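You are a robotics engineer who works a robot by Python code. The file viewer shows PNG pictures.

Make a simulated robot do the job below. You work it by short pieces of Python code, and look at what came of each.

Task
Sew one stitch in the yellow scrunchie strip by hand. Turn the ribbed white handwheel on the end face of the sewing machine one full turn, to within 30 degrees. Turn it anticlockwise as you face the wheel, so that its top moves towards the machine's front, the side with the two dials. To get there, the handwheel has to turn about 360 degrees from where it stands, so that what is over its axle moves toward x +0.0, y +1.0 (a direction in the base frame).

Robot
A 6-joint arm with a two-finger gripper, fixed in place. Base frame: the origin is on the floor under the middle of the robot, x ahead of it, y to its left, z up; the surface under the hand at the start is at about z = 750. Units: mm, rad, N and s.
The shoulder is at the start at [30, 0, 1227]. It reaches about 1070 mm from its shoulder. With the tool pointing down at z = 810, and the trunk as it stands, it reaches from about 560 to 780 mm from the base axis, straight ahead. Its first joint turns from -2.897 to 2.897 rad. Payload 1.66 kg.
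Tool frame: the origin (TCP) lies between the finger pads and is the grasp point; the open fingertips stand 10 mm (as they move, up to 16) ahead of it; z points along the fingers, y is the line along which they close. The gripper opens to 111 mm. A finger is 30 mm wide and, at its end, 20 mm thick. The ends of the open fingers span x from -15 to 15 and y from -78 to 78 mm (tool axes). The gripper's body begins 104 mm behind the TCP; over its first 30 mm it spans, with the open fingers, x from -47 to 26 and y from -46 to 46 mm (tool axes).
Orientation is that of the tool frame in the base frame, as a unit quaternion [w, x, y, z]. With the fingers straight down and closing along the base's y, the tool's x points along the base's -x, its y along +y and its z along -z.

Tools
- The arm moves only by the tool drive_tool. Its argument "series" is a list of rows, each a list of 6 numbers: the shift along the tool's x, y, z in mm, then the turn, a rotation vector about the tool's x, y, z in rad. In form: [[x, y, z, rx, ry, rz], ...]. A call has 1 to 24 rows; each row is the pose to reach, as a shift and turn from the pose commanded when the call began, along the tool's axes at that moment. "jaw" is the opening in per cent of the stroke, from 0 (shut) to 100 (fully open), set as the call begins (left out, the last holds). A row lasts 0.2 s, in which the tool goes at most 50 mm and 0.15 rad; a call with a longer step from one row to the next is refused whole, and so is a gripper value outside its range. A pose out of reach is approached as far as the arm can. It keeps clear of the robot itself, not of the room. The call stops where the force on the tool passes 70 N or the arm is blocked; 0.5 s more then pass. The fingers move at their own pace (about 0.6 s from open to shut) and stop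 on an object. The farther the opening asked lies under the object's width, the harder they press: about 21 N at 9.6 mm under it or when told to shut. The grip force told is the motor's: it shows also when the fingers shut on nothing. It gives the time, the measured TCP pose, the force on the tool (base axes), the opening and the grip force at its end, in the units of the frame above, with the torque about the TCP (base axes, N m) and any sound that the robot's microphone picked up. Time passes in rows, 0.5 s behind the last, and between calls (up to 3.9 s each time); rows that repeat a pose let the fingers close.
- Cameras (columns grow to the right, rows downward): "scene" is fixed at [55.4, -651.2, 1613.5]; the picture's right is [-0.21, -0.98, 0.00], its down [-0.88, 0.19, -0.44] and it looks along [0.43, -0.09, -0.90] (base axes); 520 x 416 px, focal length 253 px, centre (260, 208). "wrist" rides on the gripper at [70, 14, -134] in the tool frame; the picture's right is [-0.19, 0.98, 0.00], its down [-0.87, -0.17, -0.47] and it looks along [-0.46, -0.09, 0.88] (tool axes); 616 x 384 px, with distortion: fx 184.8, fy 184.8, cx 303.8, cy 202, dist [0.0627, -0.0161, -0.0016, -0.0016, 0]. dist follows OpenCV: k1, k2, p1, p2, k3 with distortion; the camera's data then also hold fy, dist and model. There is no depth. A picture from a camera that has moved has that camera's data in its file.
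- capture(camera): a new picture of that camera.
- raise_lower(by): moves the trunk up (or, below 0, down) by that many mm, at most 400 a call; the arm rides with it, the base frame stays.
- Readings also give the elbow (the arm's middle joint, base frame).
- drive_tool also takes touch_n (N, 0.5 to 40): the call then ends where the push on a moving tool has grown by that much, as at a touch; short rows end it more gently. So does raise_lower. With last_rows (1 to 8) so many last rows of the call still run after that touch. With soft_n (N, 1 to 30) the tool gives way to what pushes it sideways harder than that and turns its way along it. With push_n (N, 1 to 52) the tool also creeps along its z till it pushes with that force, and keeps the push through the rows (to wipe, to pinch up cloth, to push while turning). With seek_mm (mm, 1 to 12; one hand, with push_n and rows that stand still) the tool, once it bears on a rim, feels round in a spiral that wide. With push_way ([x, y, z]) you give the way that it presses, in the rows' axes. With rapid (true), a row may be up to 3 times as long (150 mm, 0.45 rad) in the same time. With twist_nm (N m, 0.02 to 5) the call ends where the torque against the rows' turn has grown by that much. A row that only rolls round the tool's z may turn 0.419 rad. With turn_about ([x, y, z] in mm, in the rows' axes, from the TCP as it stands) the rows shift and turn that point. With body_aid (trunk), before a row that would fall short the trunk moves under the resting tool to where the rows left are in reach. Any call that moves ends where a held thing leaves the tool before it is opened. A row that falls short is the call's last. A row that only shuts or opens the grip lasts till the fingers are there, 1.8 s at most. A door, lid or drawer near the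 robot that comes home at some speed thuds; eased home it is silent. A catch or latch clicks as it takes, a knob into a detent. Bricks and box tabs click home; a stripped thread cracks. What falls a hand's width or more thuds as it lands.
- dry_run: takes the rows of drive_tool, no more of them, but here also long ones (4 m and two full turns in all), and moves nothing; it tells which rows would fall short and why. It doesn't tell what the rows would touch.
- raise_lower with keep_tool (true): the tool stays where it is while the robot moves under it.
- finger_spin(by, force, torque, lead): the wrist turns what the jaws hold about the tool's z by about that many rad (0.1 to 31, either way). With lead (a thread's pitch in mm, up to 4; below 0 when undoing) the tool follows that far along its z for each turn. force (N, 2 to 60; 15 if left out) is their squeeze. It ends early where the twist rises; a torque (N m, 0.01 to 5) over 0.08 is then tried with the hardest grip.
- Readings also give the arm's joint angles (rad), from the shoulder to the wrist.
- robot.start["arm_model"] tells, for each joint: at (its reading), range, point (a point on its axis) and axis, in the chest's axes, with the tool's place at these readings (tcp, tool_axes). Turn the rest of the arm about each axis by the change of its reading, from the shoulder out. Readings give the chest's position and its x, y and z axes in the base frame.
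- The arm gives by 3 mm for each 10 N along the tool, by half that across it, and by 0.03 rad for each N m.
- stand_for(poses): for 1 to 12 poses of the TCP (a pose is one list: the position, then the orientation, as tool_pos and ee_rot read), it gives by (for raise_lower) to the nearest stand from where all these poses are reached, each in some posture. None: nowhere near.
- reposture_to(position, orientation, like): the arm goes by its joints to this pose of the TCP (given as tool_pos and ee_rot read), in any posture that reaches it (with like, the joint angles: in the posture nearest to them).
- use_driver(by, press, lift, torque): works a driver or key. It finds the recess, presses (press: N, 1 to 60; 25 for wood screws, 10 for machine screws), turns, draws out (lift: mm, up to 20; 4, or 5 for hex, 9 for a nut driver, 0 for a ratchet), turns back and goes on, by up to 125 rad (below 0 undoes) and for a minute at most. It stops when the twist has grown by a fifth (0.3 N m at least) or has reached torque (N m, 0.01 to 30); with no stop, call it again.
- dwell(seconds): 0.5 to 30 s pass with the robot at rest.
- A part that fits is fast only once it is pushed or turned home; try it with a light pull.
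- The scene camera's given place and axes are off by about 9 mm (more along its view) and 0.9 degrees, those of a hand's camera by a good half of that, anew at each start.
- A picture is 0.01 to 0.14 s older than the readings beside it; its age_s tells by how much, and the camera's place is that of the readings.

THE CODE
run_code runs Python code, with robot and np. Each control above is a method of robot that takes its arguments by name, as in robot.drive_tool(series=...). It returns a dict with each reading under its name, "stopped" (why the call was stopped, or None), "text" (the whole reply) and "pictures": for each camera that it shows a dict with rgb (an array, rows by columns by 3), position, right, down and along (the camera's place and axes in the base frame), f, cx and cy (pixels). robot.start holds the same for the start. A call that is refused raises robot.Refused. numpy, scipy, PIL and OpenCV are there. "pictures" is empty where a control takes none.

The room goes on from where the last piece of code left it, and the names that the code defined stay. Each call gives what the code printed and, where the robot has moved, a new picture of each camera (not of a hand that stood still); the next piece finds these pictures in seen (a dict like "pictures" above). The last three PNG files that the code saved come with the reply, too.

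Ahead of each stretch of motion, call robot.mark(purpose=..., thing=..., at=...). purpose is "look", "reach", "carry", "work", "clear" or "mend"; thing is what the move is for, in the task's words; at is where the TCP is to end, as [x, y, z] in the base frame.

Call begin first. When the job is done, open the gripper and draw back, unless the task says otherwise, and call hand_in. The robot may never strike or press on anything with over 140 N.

Request:
begin()

```text
The code runs in /workdir/runs/start0.
time: 0.0
tool_pos: [354.2, -352.5, 1104.2]
ee_rot: [0.001, 0.0, 1.0, 0.0]
ft_force: [-0.1, -0.2, -0.2]
moment: [0.01, -0.01, -0.02]
opening: 110.9
gripper_force: 0.0
joint angles: [0.826, 0.325, 0.0, 2.293, 0.0, 1.571, -0.826]
elbow: [110.2, -86.9, 1585.6]
trunk travel left (down, up): [-225.0, 365.0]
chest position: [-0.4, -0.3, 1226.8]
chest axes: [[1.0, -0.0004, 0.0], [0.0004, 1.0, 0.0], [0.0, 0.0, 1.0]]
at 0 s; pictures: scene, wrist
```

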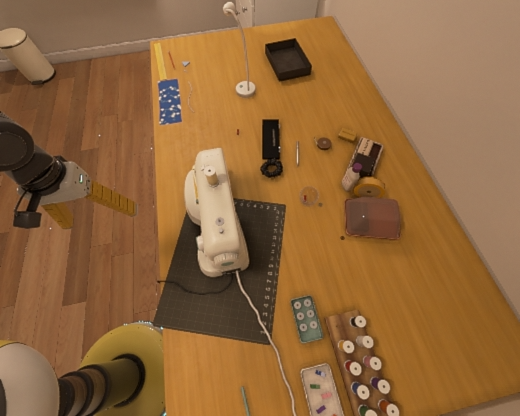

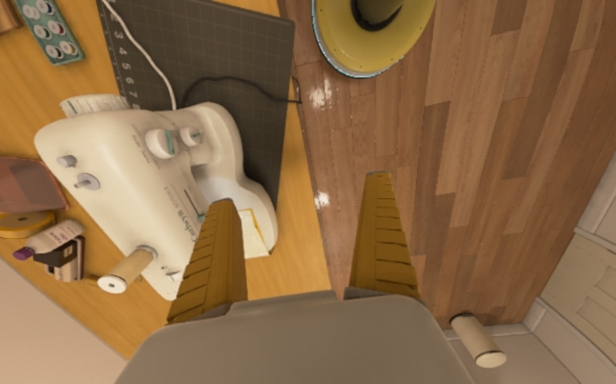

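```python
import numpy as np, cv2
from PIL import Image
s=robot.start
for k,v in s.items():
    if k!='pictures': print(k,v)
for c,p in s['pictures'].items():
    print(c,{k:v for k,v in p.items() if k!='rgb'})
sc=s['pictures']['scene']['rgb']; wr=s['pictures']['wrist']['rgb']
Image.fromarray(sc).resize((1560,1248),Image.LANCZOS).save('a.png')
Image.fromarray(sc[130:320,150:300]).resize((1050,1330),Image.LANCZOS).save('b.png')
Image.fromarray(wr[40:320,0:330]).resize((1320,1120),Image.LANCZOS).save('c.png')
```

```text
stopped None
text time: 0.0
tool_pos: [354.2, -352.5, 1104.2]
ee_rot: [0.001, 0.0, 1.0, 0.0]
ft_force: [-0.1, -0.2, -0.2]
moment: [0.01, -0.01, -0.02]
opening: 110.9
gripper_force: 0.0
joint angles: [0.826, 0.325, 0.0, 2.293, 0.0, 1.571, -0.826]
elbow: [110.2, -86.9, 1585.6]
trunk travel left (down, up): [-225.0, 365.0]
chest position: [-0.4, -0.3, 1226.8]
chest axes: [[1.0, -0.0004, 0.0], [0.0004, 1.0, 0.0], [0.0, 0.0, 1.0]]
time 0.0
tool_pos [354.2, -352.5, 1104.2]
ee_rot [0.001, 0.0, 1.0, 0.0]
ft_force [-0.1, -0.2, -0.2]
moment [0.01, -0.01, -0.02]
opening 110.9
gripper_force 0.0
joint angles [0.826, 0.325, 0.0, 2.293, 0.0, 1.571, -0.826]
elbow [110.2, -86.9, 1585.6]
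trunk travel left (down, up) [-225.0, 365.0]
chest position [-0.4, -0.3, 1226.8]
chest axes [[1.0, -0.0004, 0.0], [0.0004, 1.0, 0.0], [0.0, 0.0, 1.0]]
arm_model {'at': [0.82572, 0.32463, 0.0, 2.29389, -0.00017, 1.5708, -0.82537], 'range': [[-2.86234, 2.86234], [-0.90757, 1.46608], [0.0, 0.0], [0.48869, 2.9147], [-2.86234, 2.86234], [-2.00713, 2.00713], [-3.00197, 3.00197]], 'point': [[30.0, 0.0, -167.5], [30.0, 0.0, 0.0], [54.3, -26.3, 106.5], [111.0, -87.8, 354.8], [286.6, -278.3, 126.1], [354.4, -351.8, 126.1], [354.4, -351.8, 61.1]], 'axis': [[0.0, 0.0, -1.0], [0.0, 0.0, 0.0], [0.0, 0.0, 0.0], [0.0, 0.0, 0.0], [0.678, -0.7351, 0.0], [0.7351, 0.678, -0.0001], [-0.0001, -0.0001, -1.0]], 'slides': [False, False, False, False, False, False, False], 'tcp': [354.4, -351.8, -123.7], 'tool_axes': [[-1.0, 0.0004, 0.0001], [0.0004, 1.0, -0.0001], [-0.0001, -0.0001, -1.0]]}
scene {'position': array([  55.4, -651.2, 1613.5]), 'right': array([-0.21  , -0.9777,  0.    ]), 'down': array([-0.8802,  0.1891, -0.4353]), 'along': array([ 0.4256, -0.0914, -0.9003]), 'f': 252.6, 'cx': 260.0, 'cy': 208.0, 'age_s': 0.096}
wrist {'position': array([ 285.7, -338.4, 1238.3]), 'right': array([1.910e-01, 9.815e-01, 5.000e-04]), 'down': array([ 0.8664, -0.1688,  0.4701]), 'along': array([ 0.4615, -0.0894, -0.8827]), 'f': 184.8, 'cx': 303.8, 'cy': 202.0, 'fy': 184.8, 'dist': array([ 0.0627, -0.0161, -0.0016, -0.0016,  0.    ]), 'model': 'radial', 'age_s': 0.027}
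at 0 s; pictures: a.png, b.png, c.png
```

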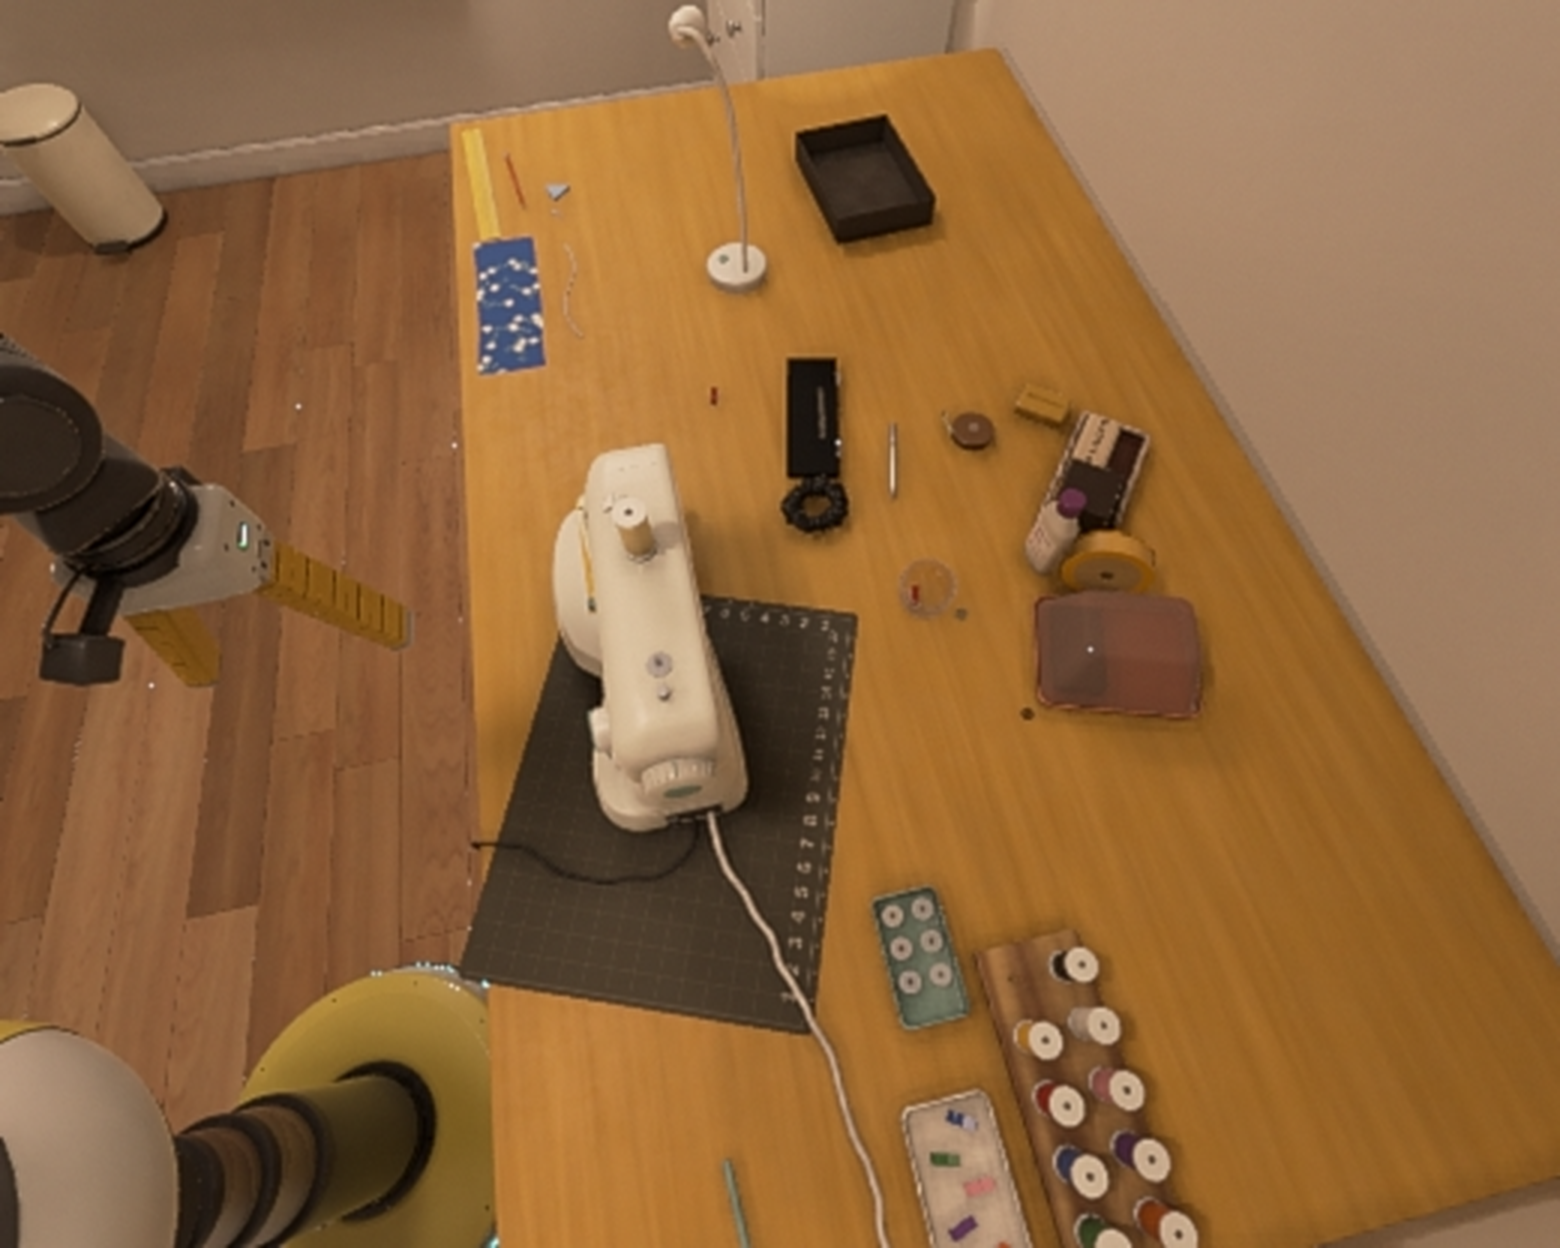

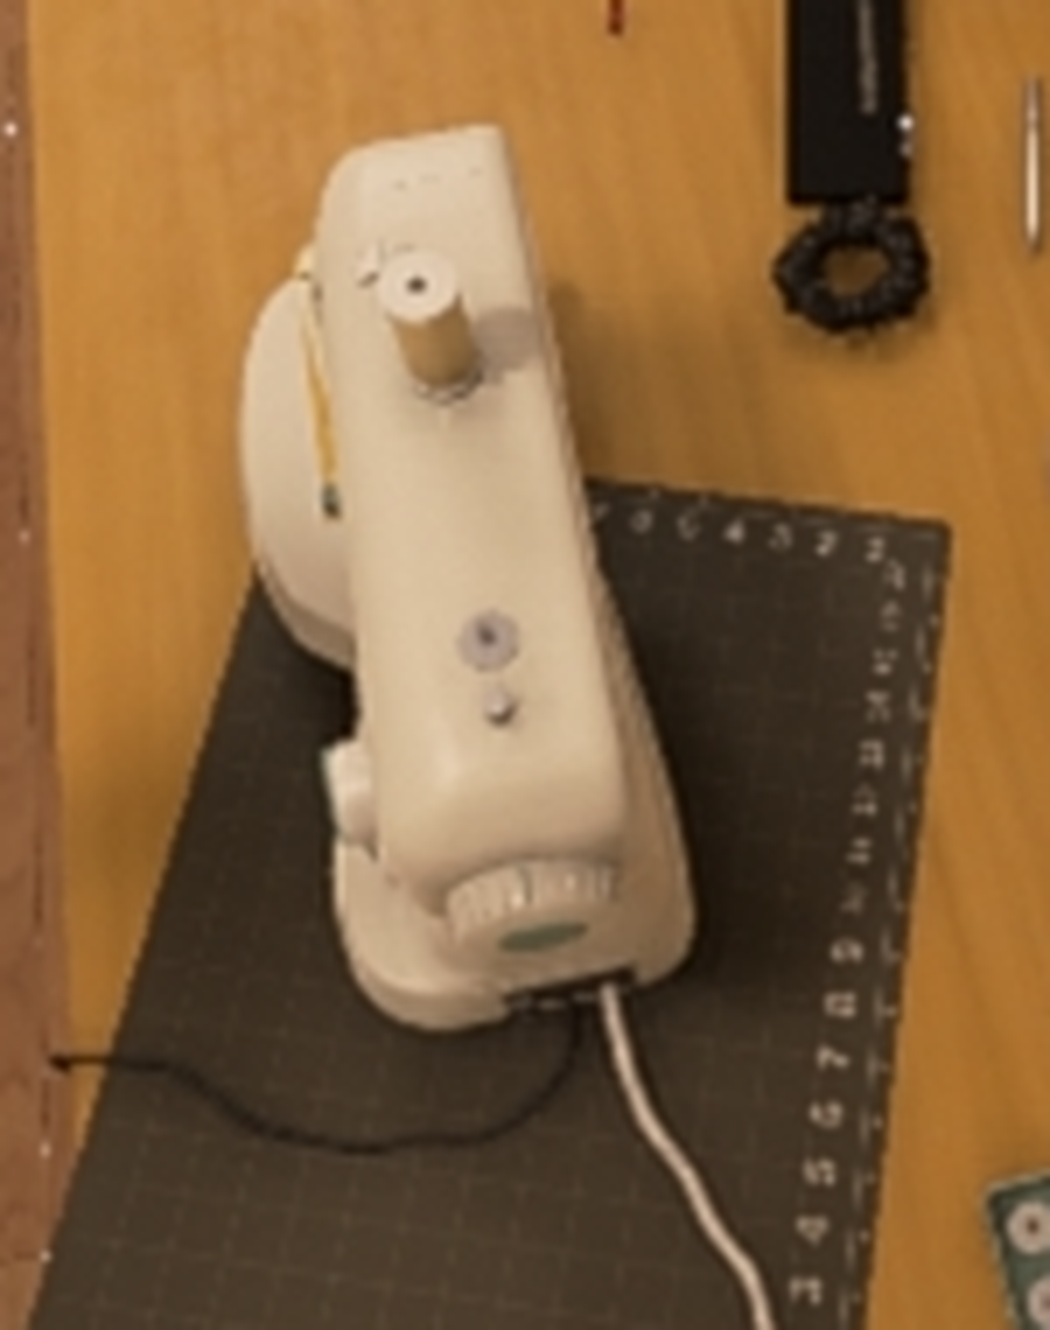

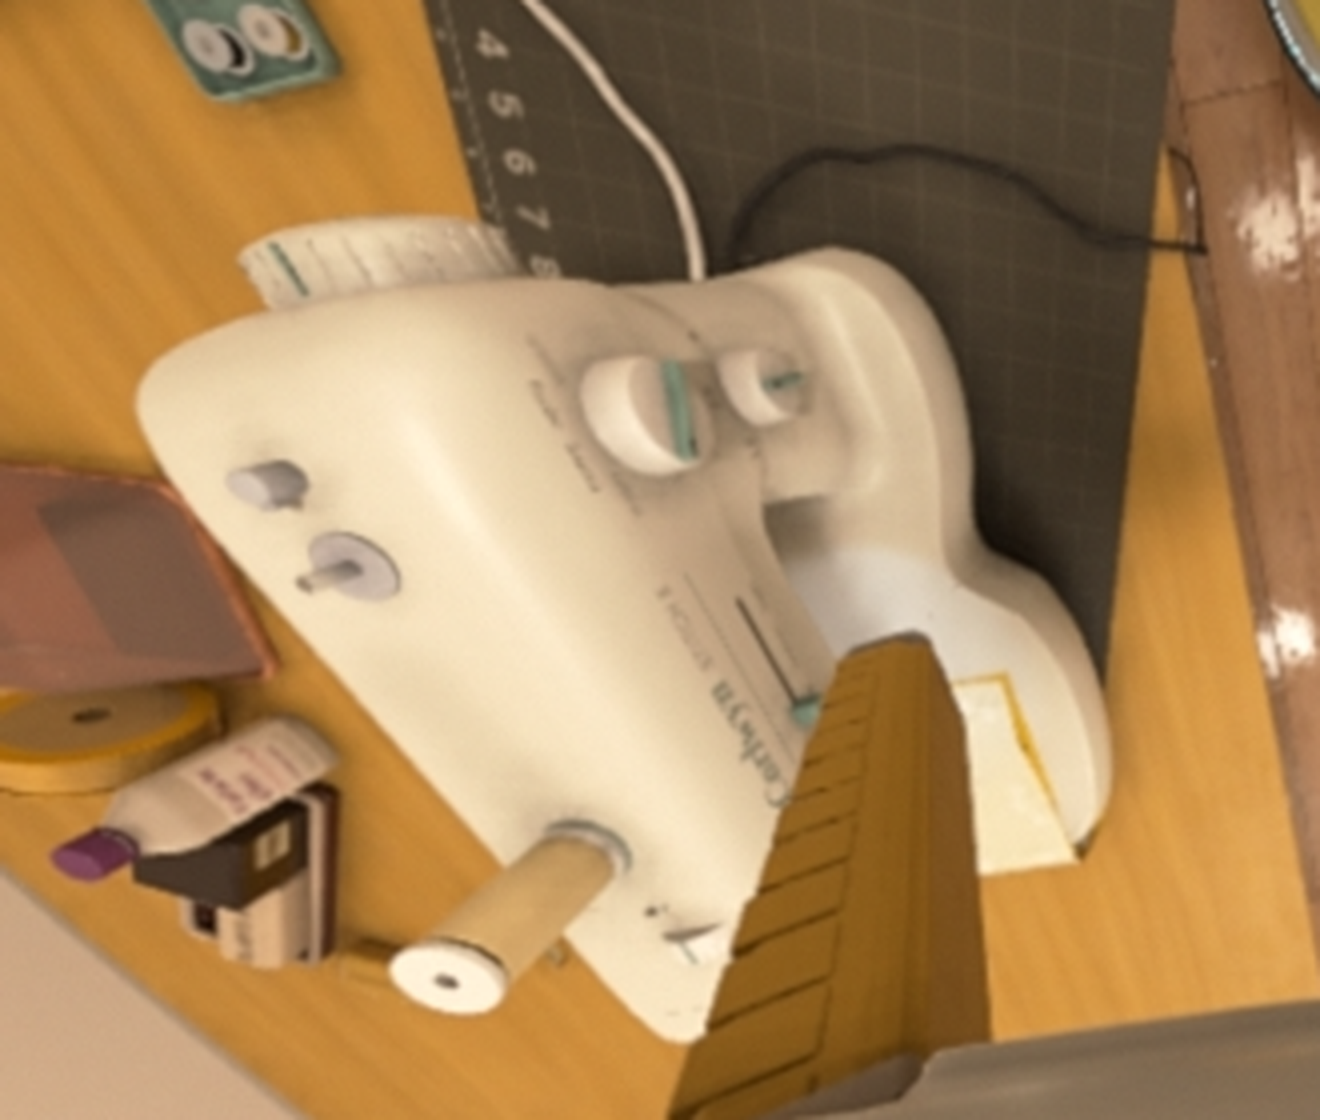

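```python
from scipy.spatial.transform import Rotation as Rot
def ray(p,u,v):
    if 'dist' in p:
        K=np.array([[p['f'],0,p['cx']],[0,p.get('fy',p['f']),p['cy']],[0,0,1.]])
        x,y=cv2.undistortPointsIter(np.array([[[u,v]]],float),K,np.array(p['dist']),None,None,(3,100,1e-9))[0,0]
    else:
        x=(u-p['cx'])/p['f']; y=(v-p['cy'])/p['f']
    d=x*np.array(p['right'])+y*np.array(p['down'])+np.array(p['along'])
    return np.array(p['position'],float),d/np.linalg.norm(d)
def proj(p,P):
    P=np.atleast_2d(P)-np.array(p['position'])
    c=np.stack([P@p['right'],P@p['down'],P@p['along']],1)
    x=c[:,0]/c[:,2]; y=c[:,1]/c[:,2]
    if 'dist' in p:
        k1,k2,p1,p2,k3=p['dist']; r2=x*x+y*y
        f=1+k1*r2+k2*r2**2+k3*r2**3
        x,y=x*f+2*p1*x*y+p2*(r2+2*x*x), y*f+p1*(r2+2*y*y)+2*p2*x*y
    return np.stack([p['f']*x+p['cx'],p.get('fy',p['f'])*y+p['cy']],1)
def tri(rays):
    A=np.zeros((3,3));b=np.zeros(3)
    for o,d in rays:
        M=np.eye(3)-np.outer(d,d);A+=M;b+=M@o
    P=np.linalg.solve(A,b)
    return P,[np.linalg.norm(np.cross(P-o,d)) for o,d in rays]
def onz(p,u,v,z):
    o,d=ray(p,u,v); return o+d*(z-o[2])/d[2]
S0=s['pictures']['scene'];W0=s['pictures']['wrist']
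fb=lambda u,v:(150+(u+.5)/7-.5,130+(v+.5)/7-.5)
fc=lambda u,v:((u+.5)/4-.5,40+(v+.5)/4-.5)
pairs={'spooltop':((416,285),(447,981)),'bobbinpin':((486,634),(305,583)),'stop':((499,702),(252,484)),'mark_out':((531,903),(273,245)),'mark_in':((526,868),(305,295)),'cable':((55,1060),(1203,248)),'slider':((330,500),(808,712))}
for k,(a,b) in pairs.items():
    P,e=tri([ray(S0,*fb(*a)),ray(W0,*fc(*b))]);print(k,P.round(1),np.round(e,1))
def crop(p,u0,v0,u1,v1,k,name,pts=None):
    im=Image.fromarray(p['rgb'][v0:v1,u0:u1]).resize(((u1-u0)*k,(v1-v0)*k),Image.BICUBIC)
    a=np.array(im)
    if pts is not None:
        for u,v in pts: cv2.circle(a,(int(round((u-u0+.5)*k-.5)),int(round((v-v0+.5)*k-.5))),2,(255,0,0),-1)
    Image.fromarray(a).save(name)
crop(S0,195,235,255,285,20,'a.png')
crop(W0,45,80,145,135,14,'b.png')
```

```text
spooltop [ 436.7 -601.7 1080.1] [1.2 1.2]
bobbinpin [ 320.  -603.7 1035.7] [2.6 2.6]
stop [ 294.4 -603.9 1030.3] [1.4 1.4]
mark_out [ 235.6 -601.3  985.3] [3.4 3.4]
mark_in [ 248.6 -601.5  986. ] [3.4 3.4]
cable [ 280.3 -343.3  729.2] [4.6 4.6]
slider [ 423.2 -543.   966. ] [1.2 1.2]
at 0 s; pictures: a.png, b.png
```

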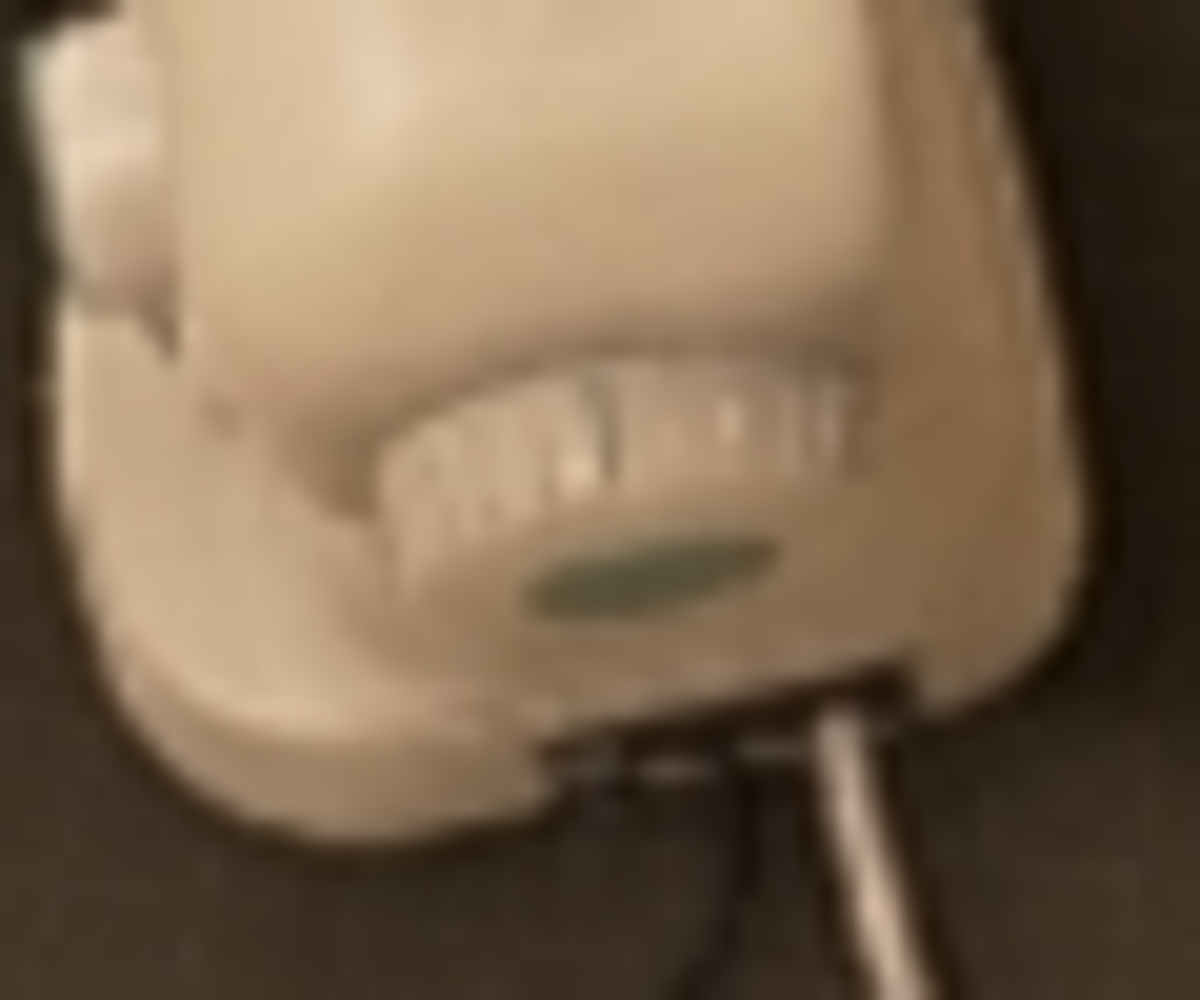

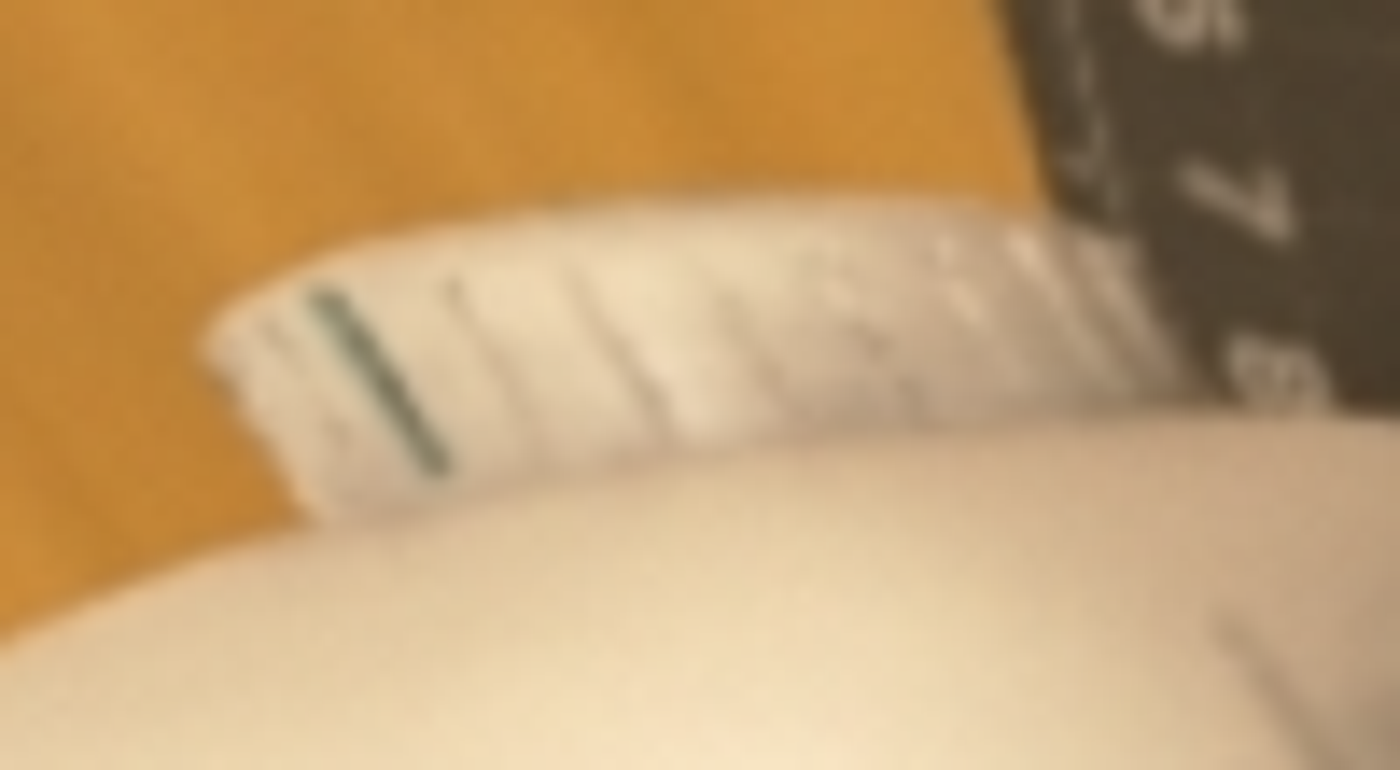

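```python
def q2R(q): return Rot.from_quat([q[1],q[2],q[3],q[0]])
Rc=Rot.from_matrix(np.array([[0,0,-1],[0,1,0],[1,0,0]],float).T)
def Rq(q1,q5,q6,q7):
    return Rot.from_rotvec([0,0,-q1])*Rot.from_rotvec([q5,0,0])*Rot.from_rotvec([0,q6,0])*Rot.from_rotvec([q7,0,0])*Rc
print(Rq(.826,0,1.571,-.826).as_matrix().round(3))
def rows_from(P0,R0,poses):
    out=[]
    for P,R in poses:
        out.append(list(R0.inv().apply(np.array(P)-P0))+list((R0.inv()*R).as_rotvec()))
    return [[float(x) for x in r] for r in out]
def steps(P0,R0,poses):
    L=[(P0,R0)]+list(poses)
    return np.array([[np.linalg.norm(b[0]-a[0]),(a[1].inv()*b[1]).magnitude()] for a,b in zip(L,L[1:])])
P0=np.array(s['tool_pos']);R0=Rq(.82572,0,1.5708,-.82537)
Pe=np.array([160,-601,955.])
w=Pe-np.array([250,0,0]); q1e=np.arctan2(-w[1],w[0]-30); print(q1e)
qa=np.array([.82572,0,1.5708,-.82537]); qb=np.array([q1e,np.pi/2,q1e,np.pi/2])
print(Rq(*qb).as_matrix().round(3))
B=[P0,np.array([240,-400,1090.]),np.array([140,-520,990.]),Pe]
bez=lambda t,B:(1-t)**3*B[0]+3*(1-t)**2*t*B[1]+3*(1-t)*t*t*B[2]+t**3*B[3]
ts=np.linspace(0,1,401); Rs=[Rq(*(qa+(qb-qa)*t)) for t in ts]
cum=np.r_[0,np.cumsum([(a.inv()*b).magnitude() for a,b in zip(Rs,Rs[1:])])]; print(cum[-1])
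wts=np.ones(24); wts[0]=.7; wts[-1]=.6
u=np.cumsum(wts)/wts.sum(); tt=np.interp(u*cum[-1],cum,ts)
poses=[(bez(t,B),Rq(*(qa+(qb-qa)*t))) for t in tt]
print(steps(P0,R0,poses).max(0))
# clearance to the machine's box
lo=np.array([228,-690,740]);hi=np.array([600,-505,1045])
gp=np.array([[x,y,z] for x in(-15,15) for y in(-78,0,78) for z in(16,-50,-104)]+[[x,y,z] for x in(-50,105) for y in(-50,50) for z in(-104,-170)])
for P,R in poses[::2]+poses[-1:]:
    G=P+R.apply(gp); d=np.linalg.norm(np.maximum(0,np.maximum(lo-G,G-hi)),axis=1).min()
    print(P.round(),round(d),(P-250*R.apply([0,0,1])).round())
rows=rows_from(P0,R0,poses)
print(robot.dry_run(series=rows)['text'])
```

```text
[[-1.  0. -0.]
 [-0.  1.  0.]
 [ 0.  0. -1.]]
1.7678718866557
[[ 0. -0.  1.]
 [ 0. -1. -0.]
 [ 1.  0. -0.]]
3.306980717325839
[16.87594629  0.14192702]
[ 345. -356. 1103.] 80 [ 338. -364. 1353.]
[ 319. -370. 1097.] 65 [ 290. -398. 1344.]
[ 294. -385. 1089.] 53 [ 239. -431. 1328.]
[ 270. -403. 1078.] 48 [ 188. -462. 1307.]
[ 246. -422. 1066.] 54 [ 137. -490. 1280.]
[ 225. -443. 1052.] 52 [  87. -515. 1248.]
[ 205. -466. 1036.] 29 [  41. -537. 1210.]
[ 188. -490. 1020.] 7 [  -2. -556. 1168.]
[ 174. -515. 1003.] 5 [ -39. -571. 1123.]
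[ 164. -541.  987.] 22 [ -67. -583. 1074.]
[ 158. -567.  972.] 40 [ -85. -592. 1022.]
[ 158. -593.  958.] 51 [ -91. -599.  971.]
[ 160. -601.  955.] 52 [ -90. -601.  955.]
every row is in reach
at 0 s; pictures: scene, wrist
```

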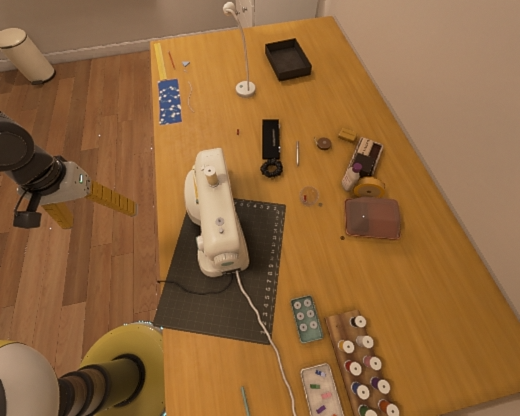

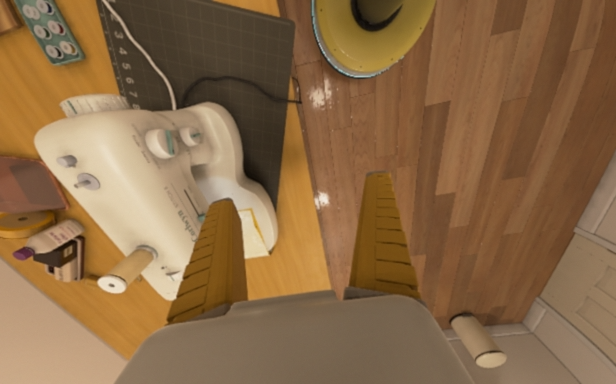

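```python
B=[P0,np.array([215,-375,1095.]),np.array([105,-510,995.]),Pe]
poses=[(bez(t,B),Rq(*(qa+(qb-qa)*t))) for t in tt]
ds=[]
for P,R in poses:
    G=P+R.apply(gp); ds.append(np.linalg.norm(np.maximum(0,np.maximum(lo-G,G-hi)),axis=1).min())
print(np.round(ds))
rows=rows_from(P0,R0,poses)
d=robot.dry_run(series=rows)['text'];print(d)
if min(ds)>20 and 'every row' in d:
    robot.mark(purpose='reach',thing='handwheel',at=[float(x) for x in Pe])
    r=robot.drive_tool(series=rows,jaw=90)
    print(r['text'])
    r1=r
```

```text
[82. 77. 71. 67. 63. 61. 62. 67. 76. 77. 67. 59. 40. 21. 10. 14. 22. 30.
 39. 46. 51. 54. 54. 52.]
every row is in reach
at 0 s; pictures: scene, wrist
```

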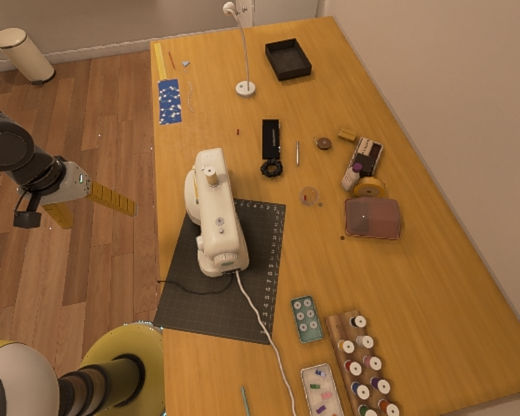

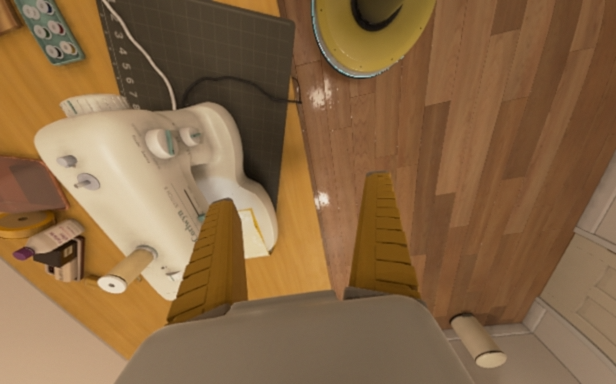

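```python
best=None
for y1 in(-355,-375):
  for x2,y2,z2 in[(90,-460,985),(70,-480,985),(90,-440,980),(60,-500,990),(100,-420,1000)]:
    Bt=[P0,np.array([215,y1,1095.]),np.array([x2,y2,z2],float),Pe]
    ps=[(bez(t,Bt),Rq(*(qa+(qb-qa)*t))) for t in tt]
    m=min(np.linalg.norm(np.maximum(0,np.maximum(lo-(P+R.apply(gp)),(P+R.apply(gp))-hi)),axis=1).min() for P,R in ps)
    print(y1,x2,y2,z2,round(m))
    if m>33 and best is None: best=ps
if best is not None:
    rows=rows_from(P0,R0,best)
    d=robot.dry_run(series=rows)['text'];print(d)
    if 'every row' in d:
        robot.mark(purpose='reach',thing='handwheel',at=[float(x) for x in Pe])
        r=robot.drive_tool(series=rows,jaw=90)
        print(r['text'])
        r1=r
```

```text
-355 90 -460 985 15
-355 70 -480 985 18
-355 90 -440 980 21
-355 60 -500 990 22
-355 100 -420 1000 18
-375 90 -460 985 11
-375 70 -480 985 18
-375 90 -440 980 16
-375 60 -500 990 21
-375 100 -420 1000 16
at 0 s; pictures: none, as the robot has not moved
```

```python
Bt=[P0,np.array([215,-355,1095.]),np.array([80,-460,985.]),Pe]
ps=[(bez(t,Bt),Rq(*(qa+(qb-qa)*t))) for t in tt]
for P,R in ps[10:20]:
    G=P+R.apply(gp); d=np.linalg.norm(np.maximum(0,np.maximum(lo-G,G-hi)),axis=1); i=d.argmin()
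    print(P.round(),gp[i],G[i].round(),round(d[i]))
for k,(a,b) in {'dial':((332,790),(680,410)),'topcorner':((440,780),(420,430))}.items():
    P,e=tri([ray(S0,*fb(*a)),ray(W0,*fc(*b))]);print(k,P.round(1),np.round(e,1))
```

```text
[ 196. -406. 1052.] [-15   0  16] [ 208. -415. 1037.] 92
[ 184. -416. 1044.] [-15  78  16] [ 257. -429. 1077.] 82
[ 173. -427. 1036.] [-15  78  16] [ 243. -451. 1069.] 60
[ 164. -438. 1028.] [-15  78  16] [ 229. -472. 1061.] 36
[ 155. -451. 1019.] [-15  78  16] [ 216. -494. 1051.] 17
[ 148. -465. 1011.] [-15  78  16] [ 203. -516. 1040.] 25
[ 142. -479. 1002.] [15 78 16] [ 197. -517. 1049.] 31
[ 138. -495.  994.] [15 78 16] [ 187. -542. 1038.] 41
[ 136. -511.  986.] [15 78 16] [ 179. -566. 1027.] 49
[ 136. -529.  978.] [15 78 16] [ 173. -591. 1015.] 55
dial [ 299.5 -530.9  963.5] [1.6 1.6]
topcorner [ 285.5 -577.7 1002.1] [6.3 6.3]
at 0 s; pictures: none, as the robot has not moved
```

```python
Bt=[P0,np.array([215,-365,1095.]),np.array([105,-470,990.]),Pe]
ps=[(bez(t,Bt),Rq(*(qa+(qb-qa)*t))) for t in tt]
lo2=np.array([250,-690,740]);hi2=np.array([600,-530,1030])
print([round(np.linalg.norm(np.maximum(0,np.maximum(lo2-(P+R.apply(gp)),(P+R.apply(gp))-hi2)),axis=1).min()) for P,R in ps])
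rows=rows_from(P0,R0,ps)
d=robot.dry_run(series=rows)['text'];print(d)
if 'every row' in d:
    robot.mark(purpose='reach',thing='handwheel',at=[float(x) for x in Pe])
    r=robot.drive_tool(series=rows,jaw=90)
    print(r['text'])
    r1=r
```

```text
[112, 108, 104, 100, 97, 97, 102, 110, 120, 120, 113, 105, 83, 61, 44, 39, 47, 53, 61, 68, 73, 76, 76, 74]
every row is in reach
time: 5.3
tool_pos: [160.4, -601.5, 954.0]
ee_rot: [-0.003, 0.707, 0.002, 0.707]
ft_force: [0.1, -0.9, 0.9]
moment: [0.0, 0.01, 0.0]
opening: 100.1
gripper_force: 0.0
joint angles: [1.766, 1.457, 0.0, 2.717, 1.571, 1.773, 1.573]
elbow: [-42.3, -364.4, 1271.6]
joints allow a turn about the tool's z of: [1.396, -4.538]
trunk travel left (down, up): [-225.0, 365.0]
chest position: [-0.3, -0.3, 1226.8]
chest axes: [[1.0, 0.0, 0.0], [0.0, 1.0, 0.0], [0.0, 0.0, 1.0]]
at 5 s; pictures: scene, wrist
```

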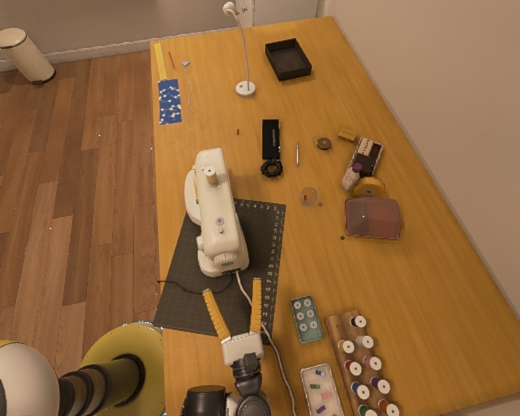

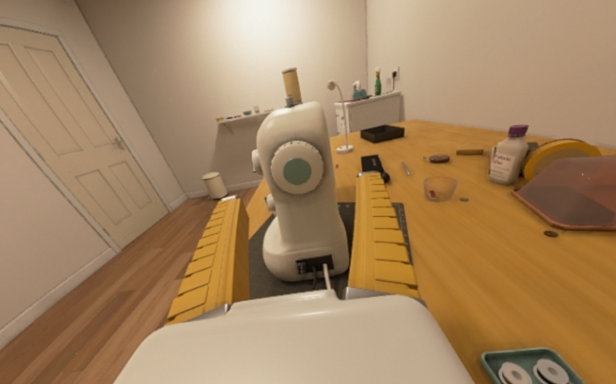

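```python
W1=seen['wrist'];S1=seen['scene']
print({k:v for k,v in W1.items() if k!='rgb'})
crop(W1,245,95,345,205,12,'a.png')
crop(S1,185,235,285,375,9,'b.png')
crop(W1,200,50,410,310,5,'c.png')
```

```text
{'position': array([  27.9, -616. , 1026.2]), 'right': array([ 0.0079, -0.9814, -0.1918]), 'down': array([-0.4737,  0.1652, -0.8651]), 'along': array([ 0.8806,  0.0977, -0.4636]), 'f': 184.8, 'cx': 303.8, 'cy': 202.0, 'fy': 184.8, 'dist': array([ 0.0627, -0.0161, -0.0016, -0.0016,  0.    ]), 'model': 'radial', 'age_s': 0.046}
at 5 s; pictures: a.png, b.png, c.png
```

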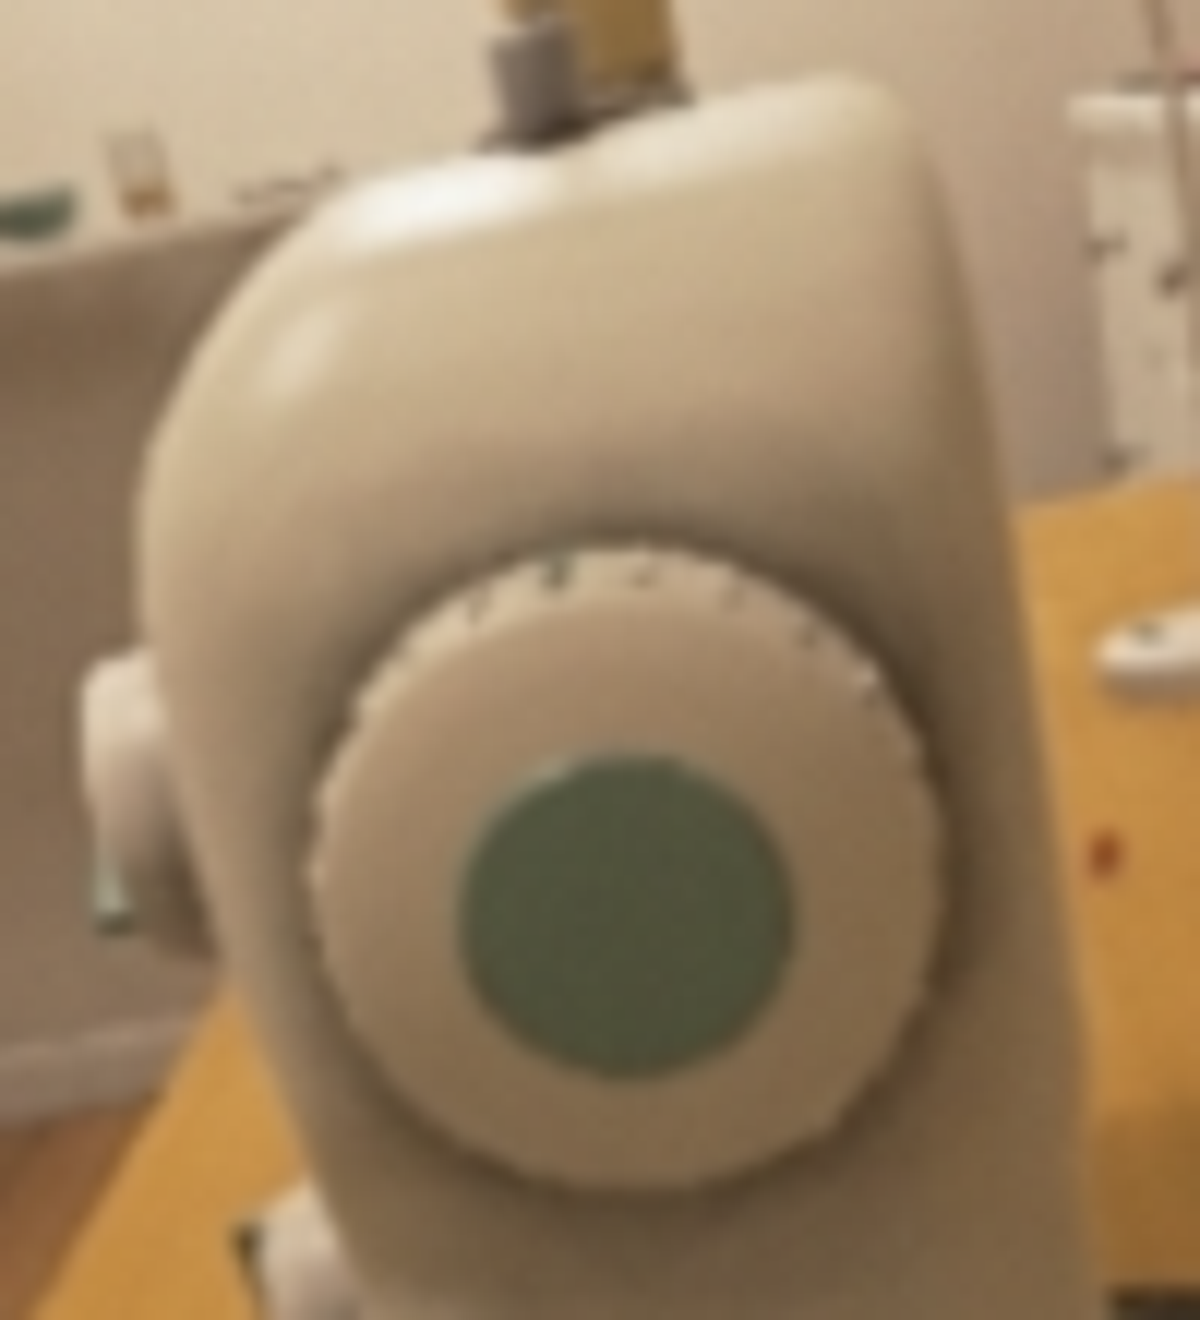

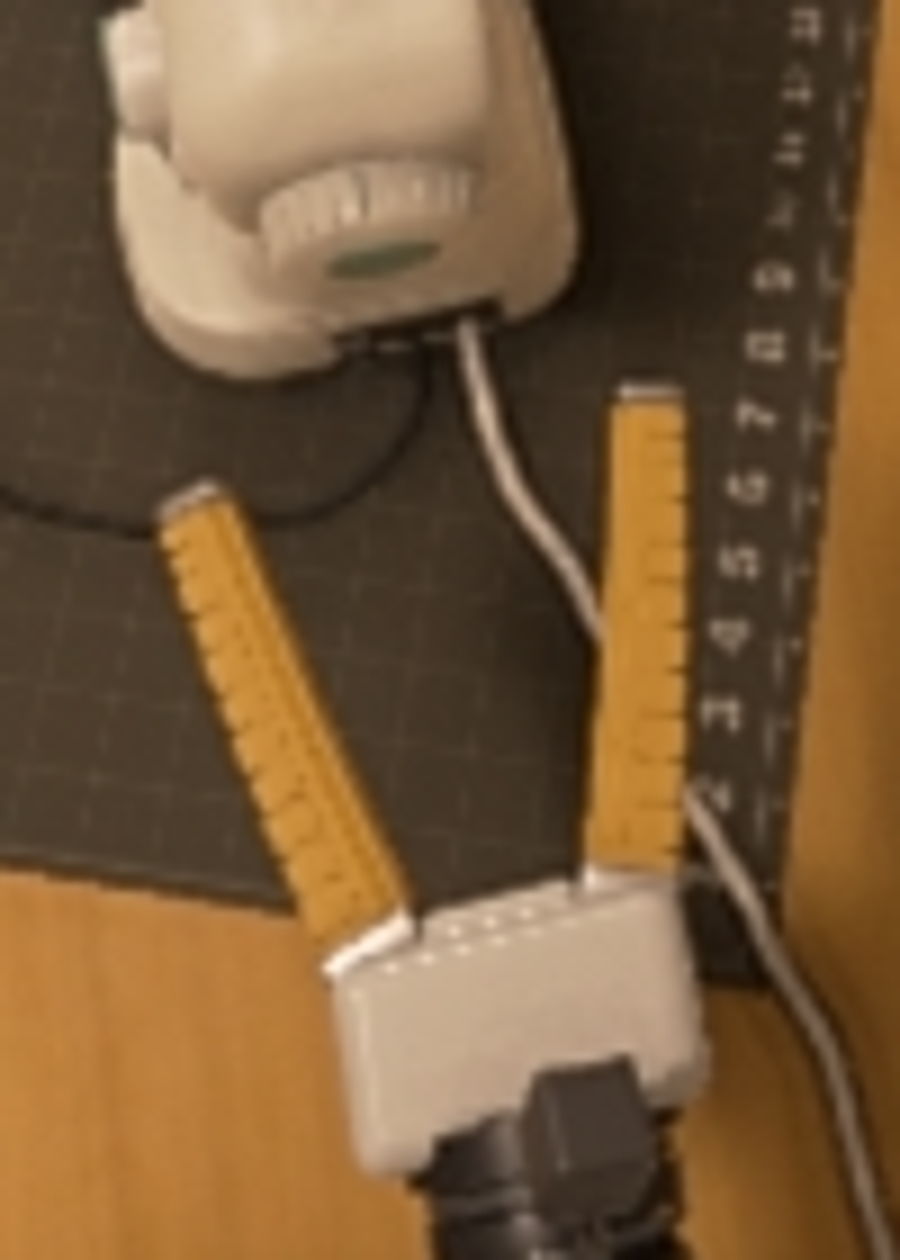

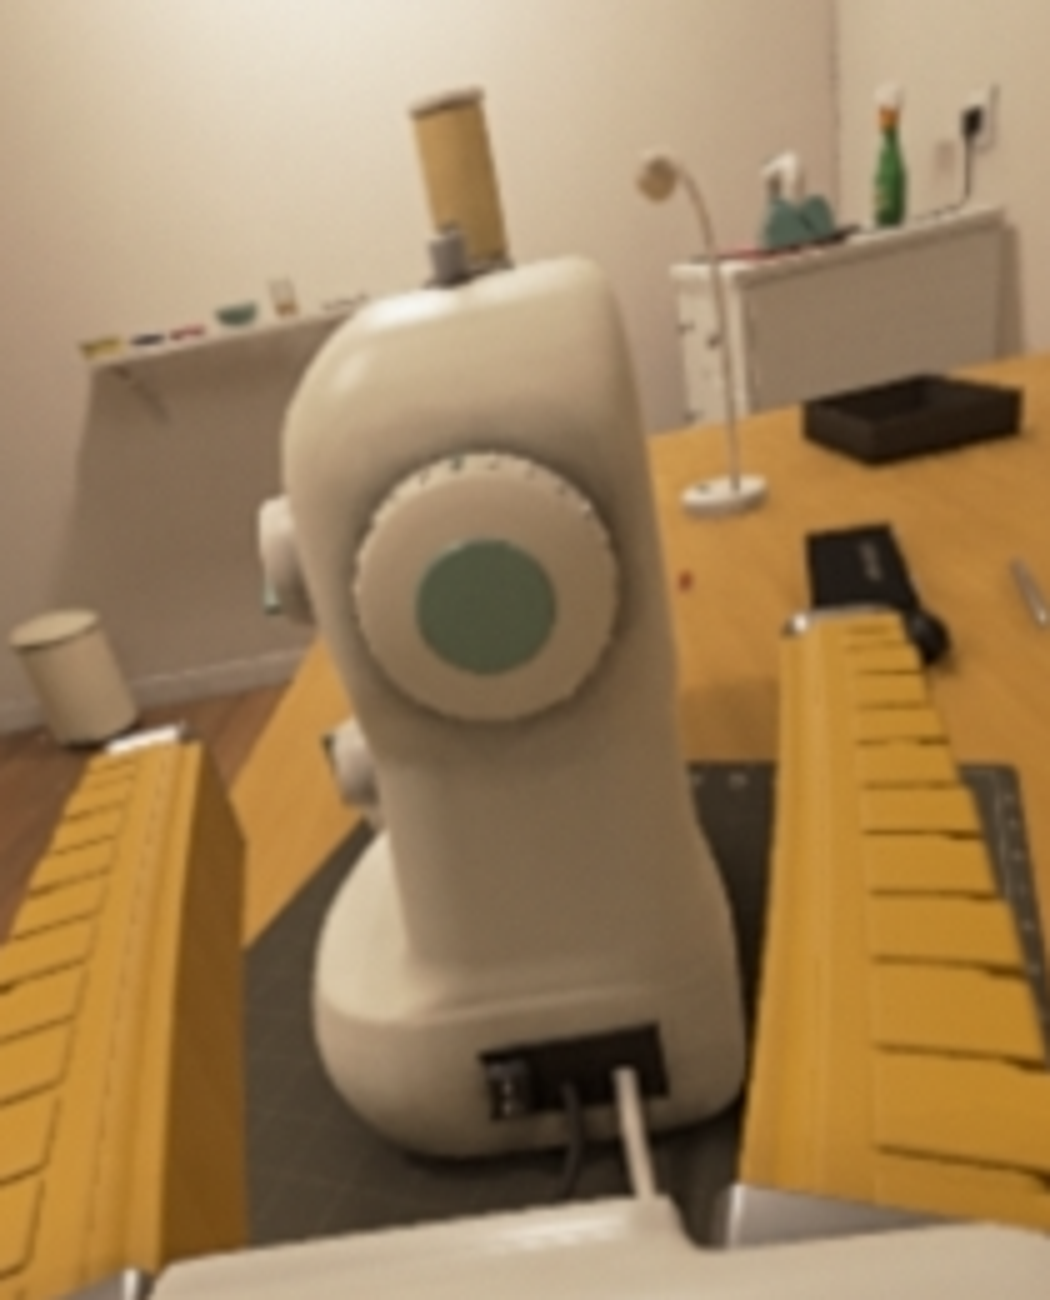

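```python
def mk(u0,v0,k): return lambda u,v:(u0+(u+.5)/k-.5,v0+(v+.5)/k-.5)
a1=mk(245,95,12); c1=mk(200,50,5); s1=mk(185,235,9); sa=mk(195,235,20); wb=mk(45,80,14)
for k,rs in {'hub':[ray(S0,*sa(655,578)),ray(W1,*a1(628,917))],
 'mark_out':[ray(W0,*wb(320,293)),ray(W1,*a1(556,588))],
 'mark_out3':[ray(W0,*wb(320,293)),ray(W1,*a1(556,588)),ray(S0,*sa(615,480))],
 'spool':[ray(W0,*fc(447,981)),ray(W1,*c1(447,97))],
 'stop':[ray(W0,*fc(252,484)),ray(W1,*a1(530,38))]}.items():
    P,e=tri(rs);print(k,P.round(1),np.round(e,1))
Rt1=q2R(r1['ee_rot']);Pt1=np.array(r1['tool_pos'])
for k,rs in {'tipL_in':[ray(S1,*s1(215,482)),ray(W1,*c1(183,730))],'tipR_in':[ray(S1,*s1(620,385)),ray(W1,*c1(790,618))],
  'baseL':[ray(S1,*s1(408,915)),ray(W1,*c1(140,1272))],'baseR':[ray(S1,*s1(587,866)),ray(W1,*c1(735,1186))]}.items():
    P,e=tri(rs);print(k,Rt1.inv().apply(P-Pt1).round(1),np.round(e,1))
crop(W1,330,110,616,384,5,'a.png')
crop(S0,210,100,420,416,5,'b.png')
crop(W0,0,0,320,200,5,'c.png')
```

```text
hub [ 225.  -597.6  962.1] [3.4 3.4]
mark_out [ 239.  -594.3  991.1] [2.3 2.3]
mark_out3 [ 235.1 -597.2  989.6] [4.1 4.1 4.6]
spool [ 433.9 -597.6 1079.8] [1.8 1.8]
stop [ 295.4 -597.1 1034.4] [1.5 1.5]
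tipL_in [ 13.3 -56.2  12.6] [1.5 1.5]
tipR_in [11.5 53.4 16.3] [5.6 5.6]
baseL [  28.4  -17.7 -101.5] [1.9 1.9]
baseR [  28.5   21.2 -101. ] [5. 5.]
at 5 s; pictures: a.png, b.png, c.png
```

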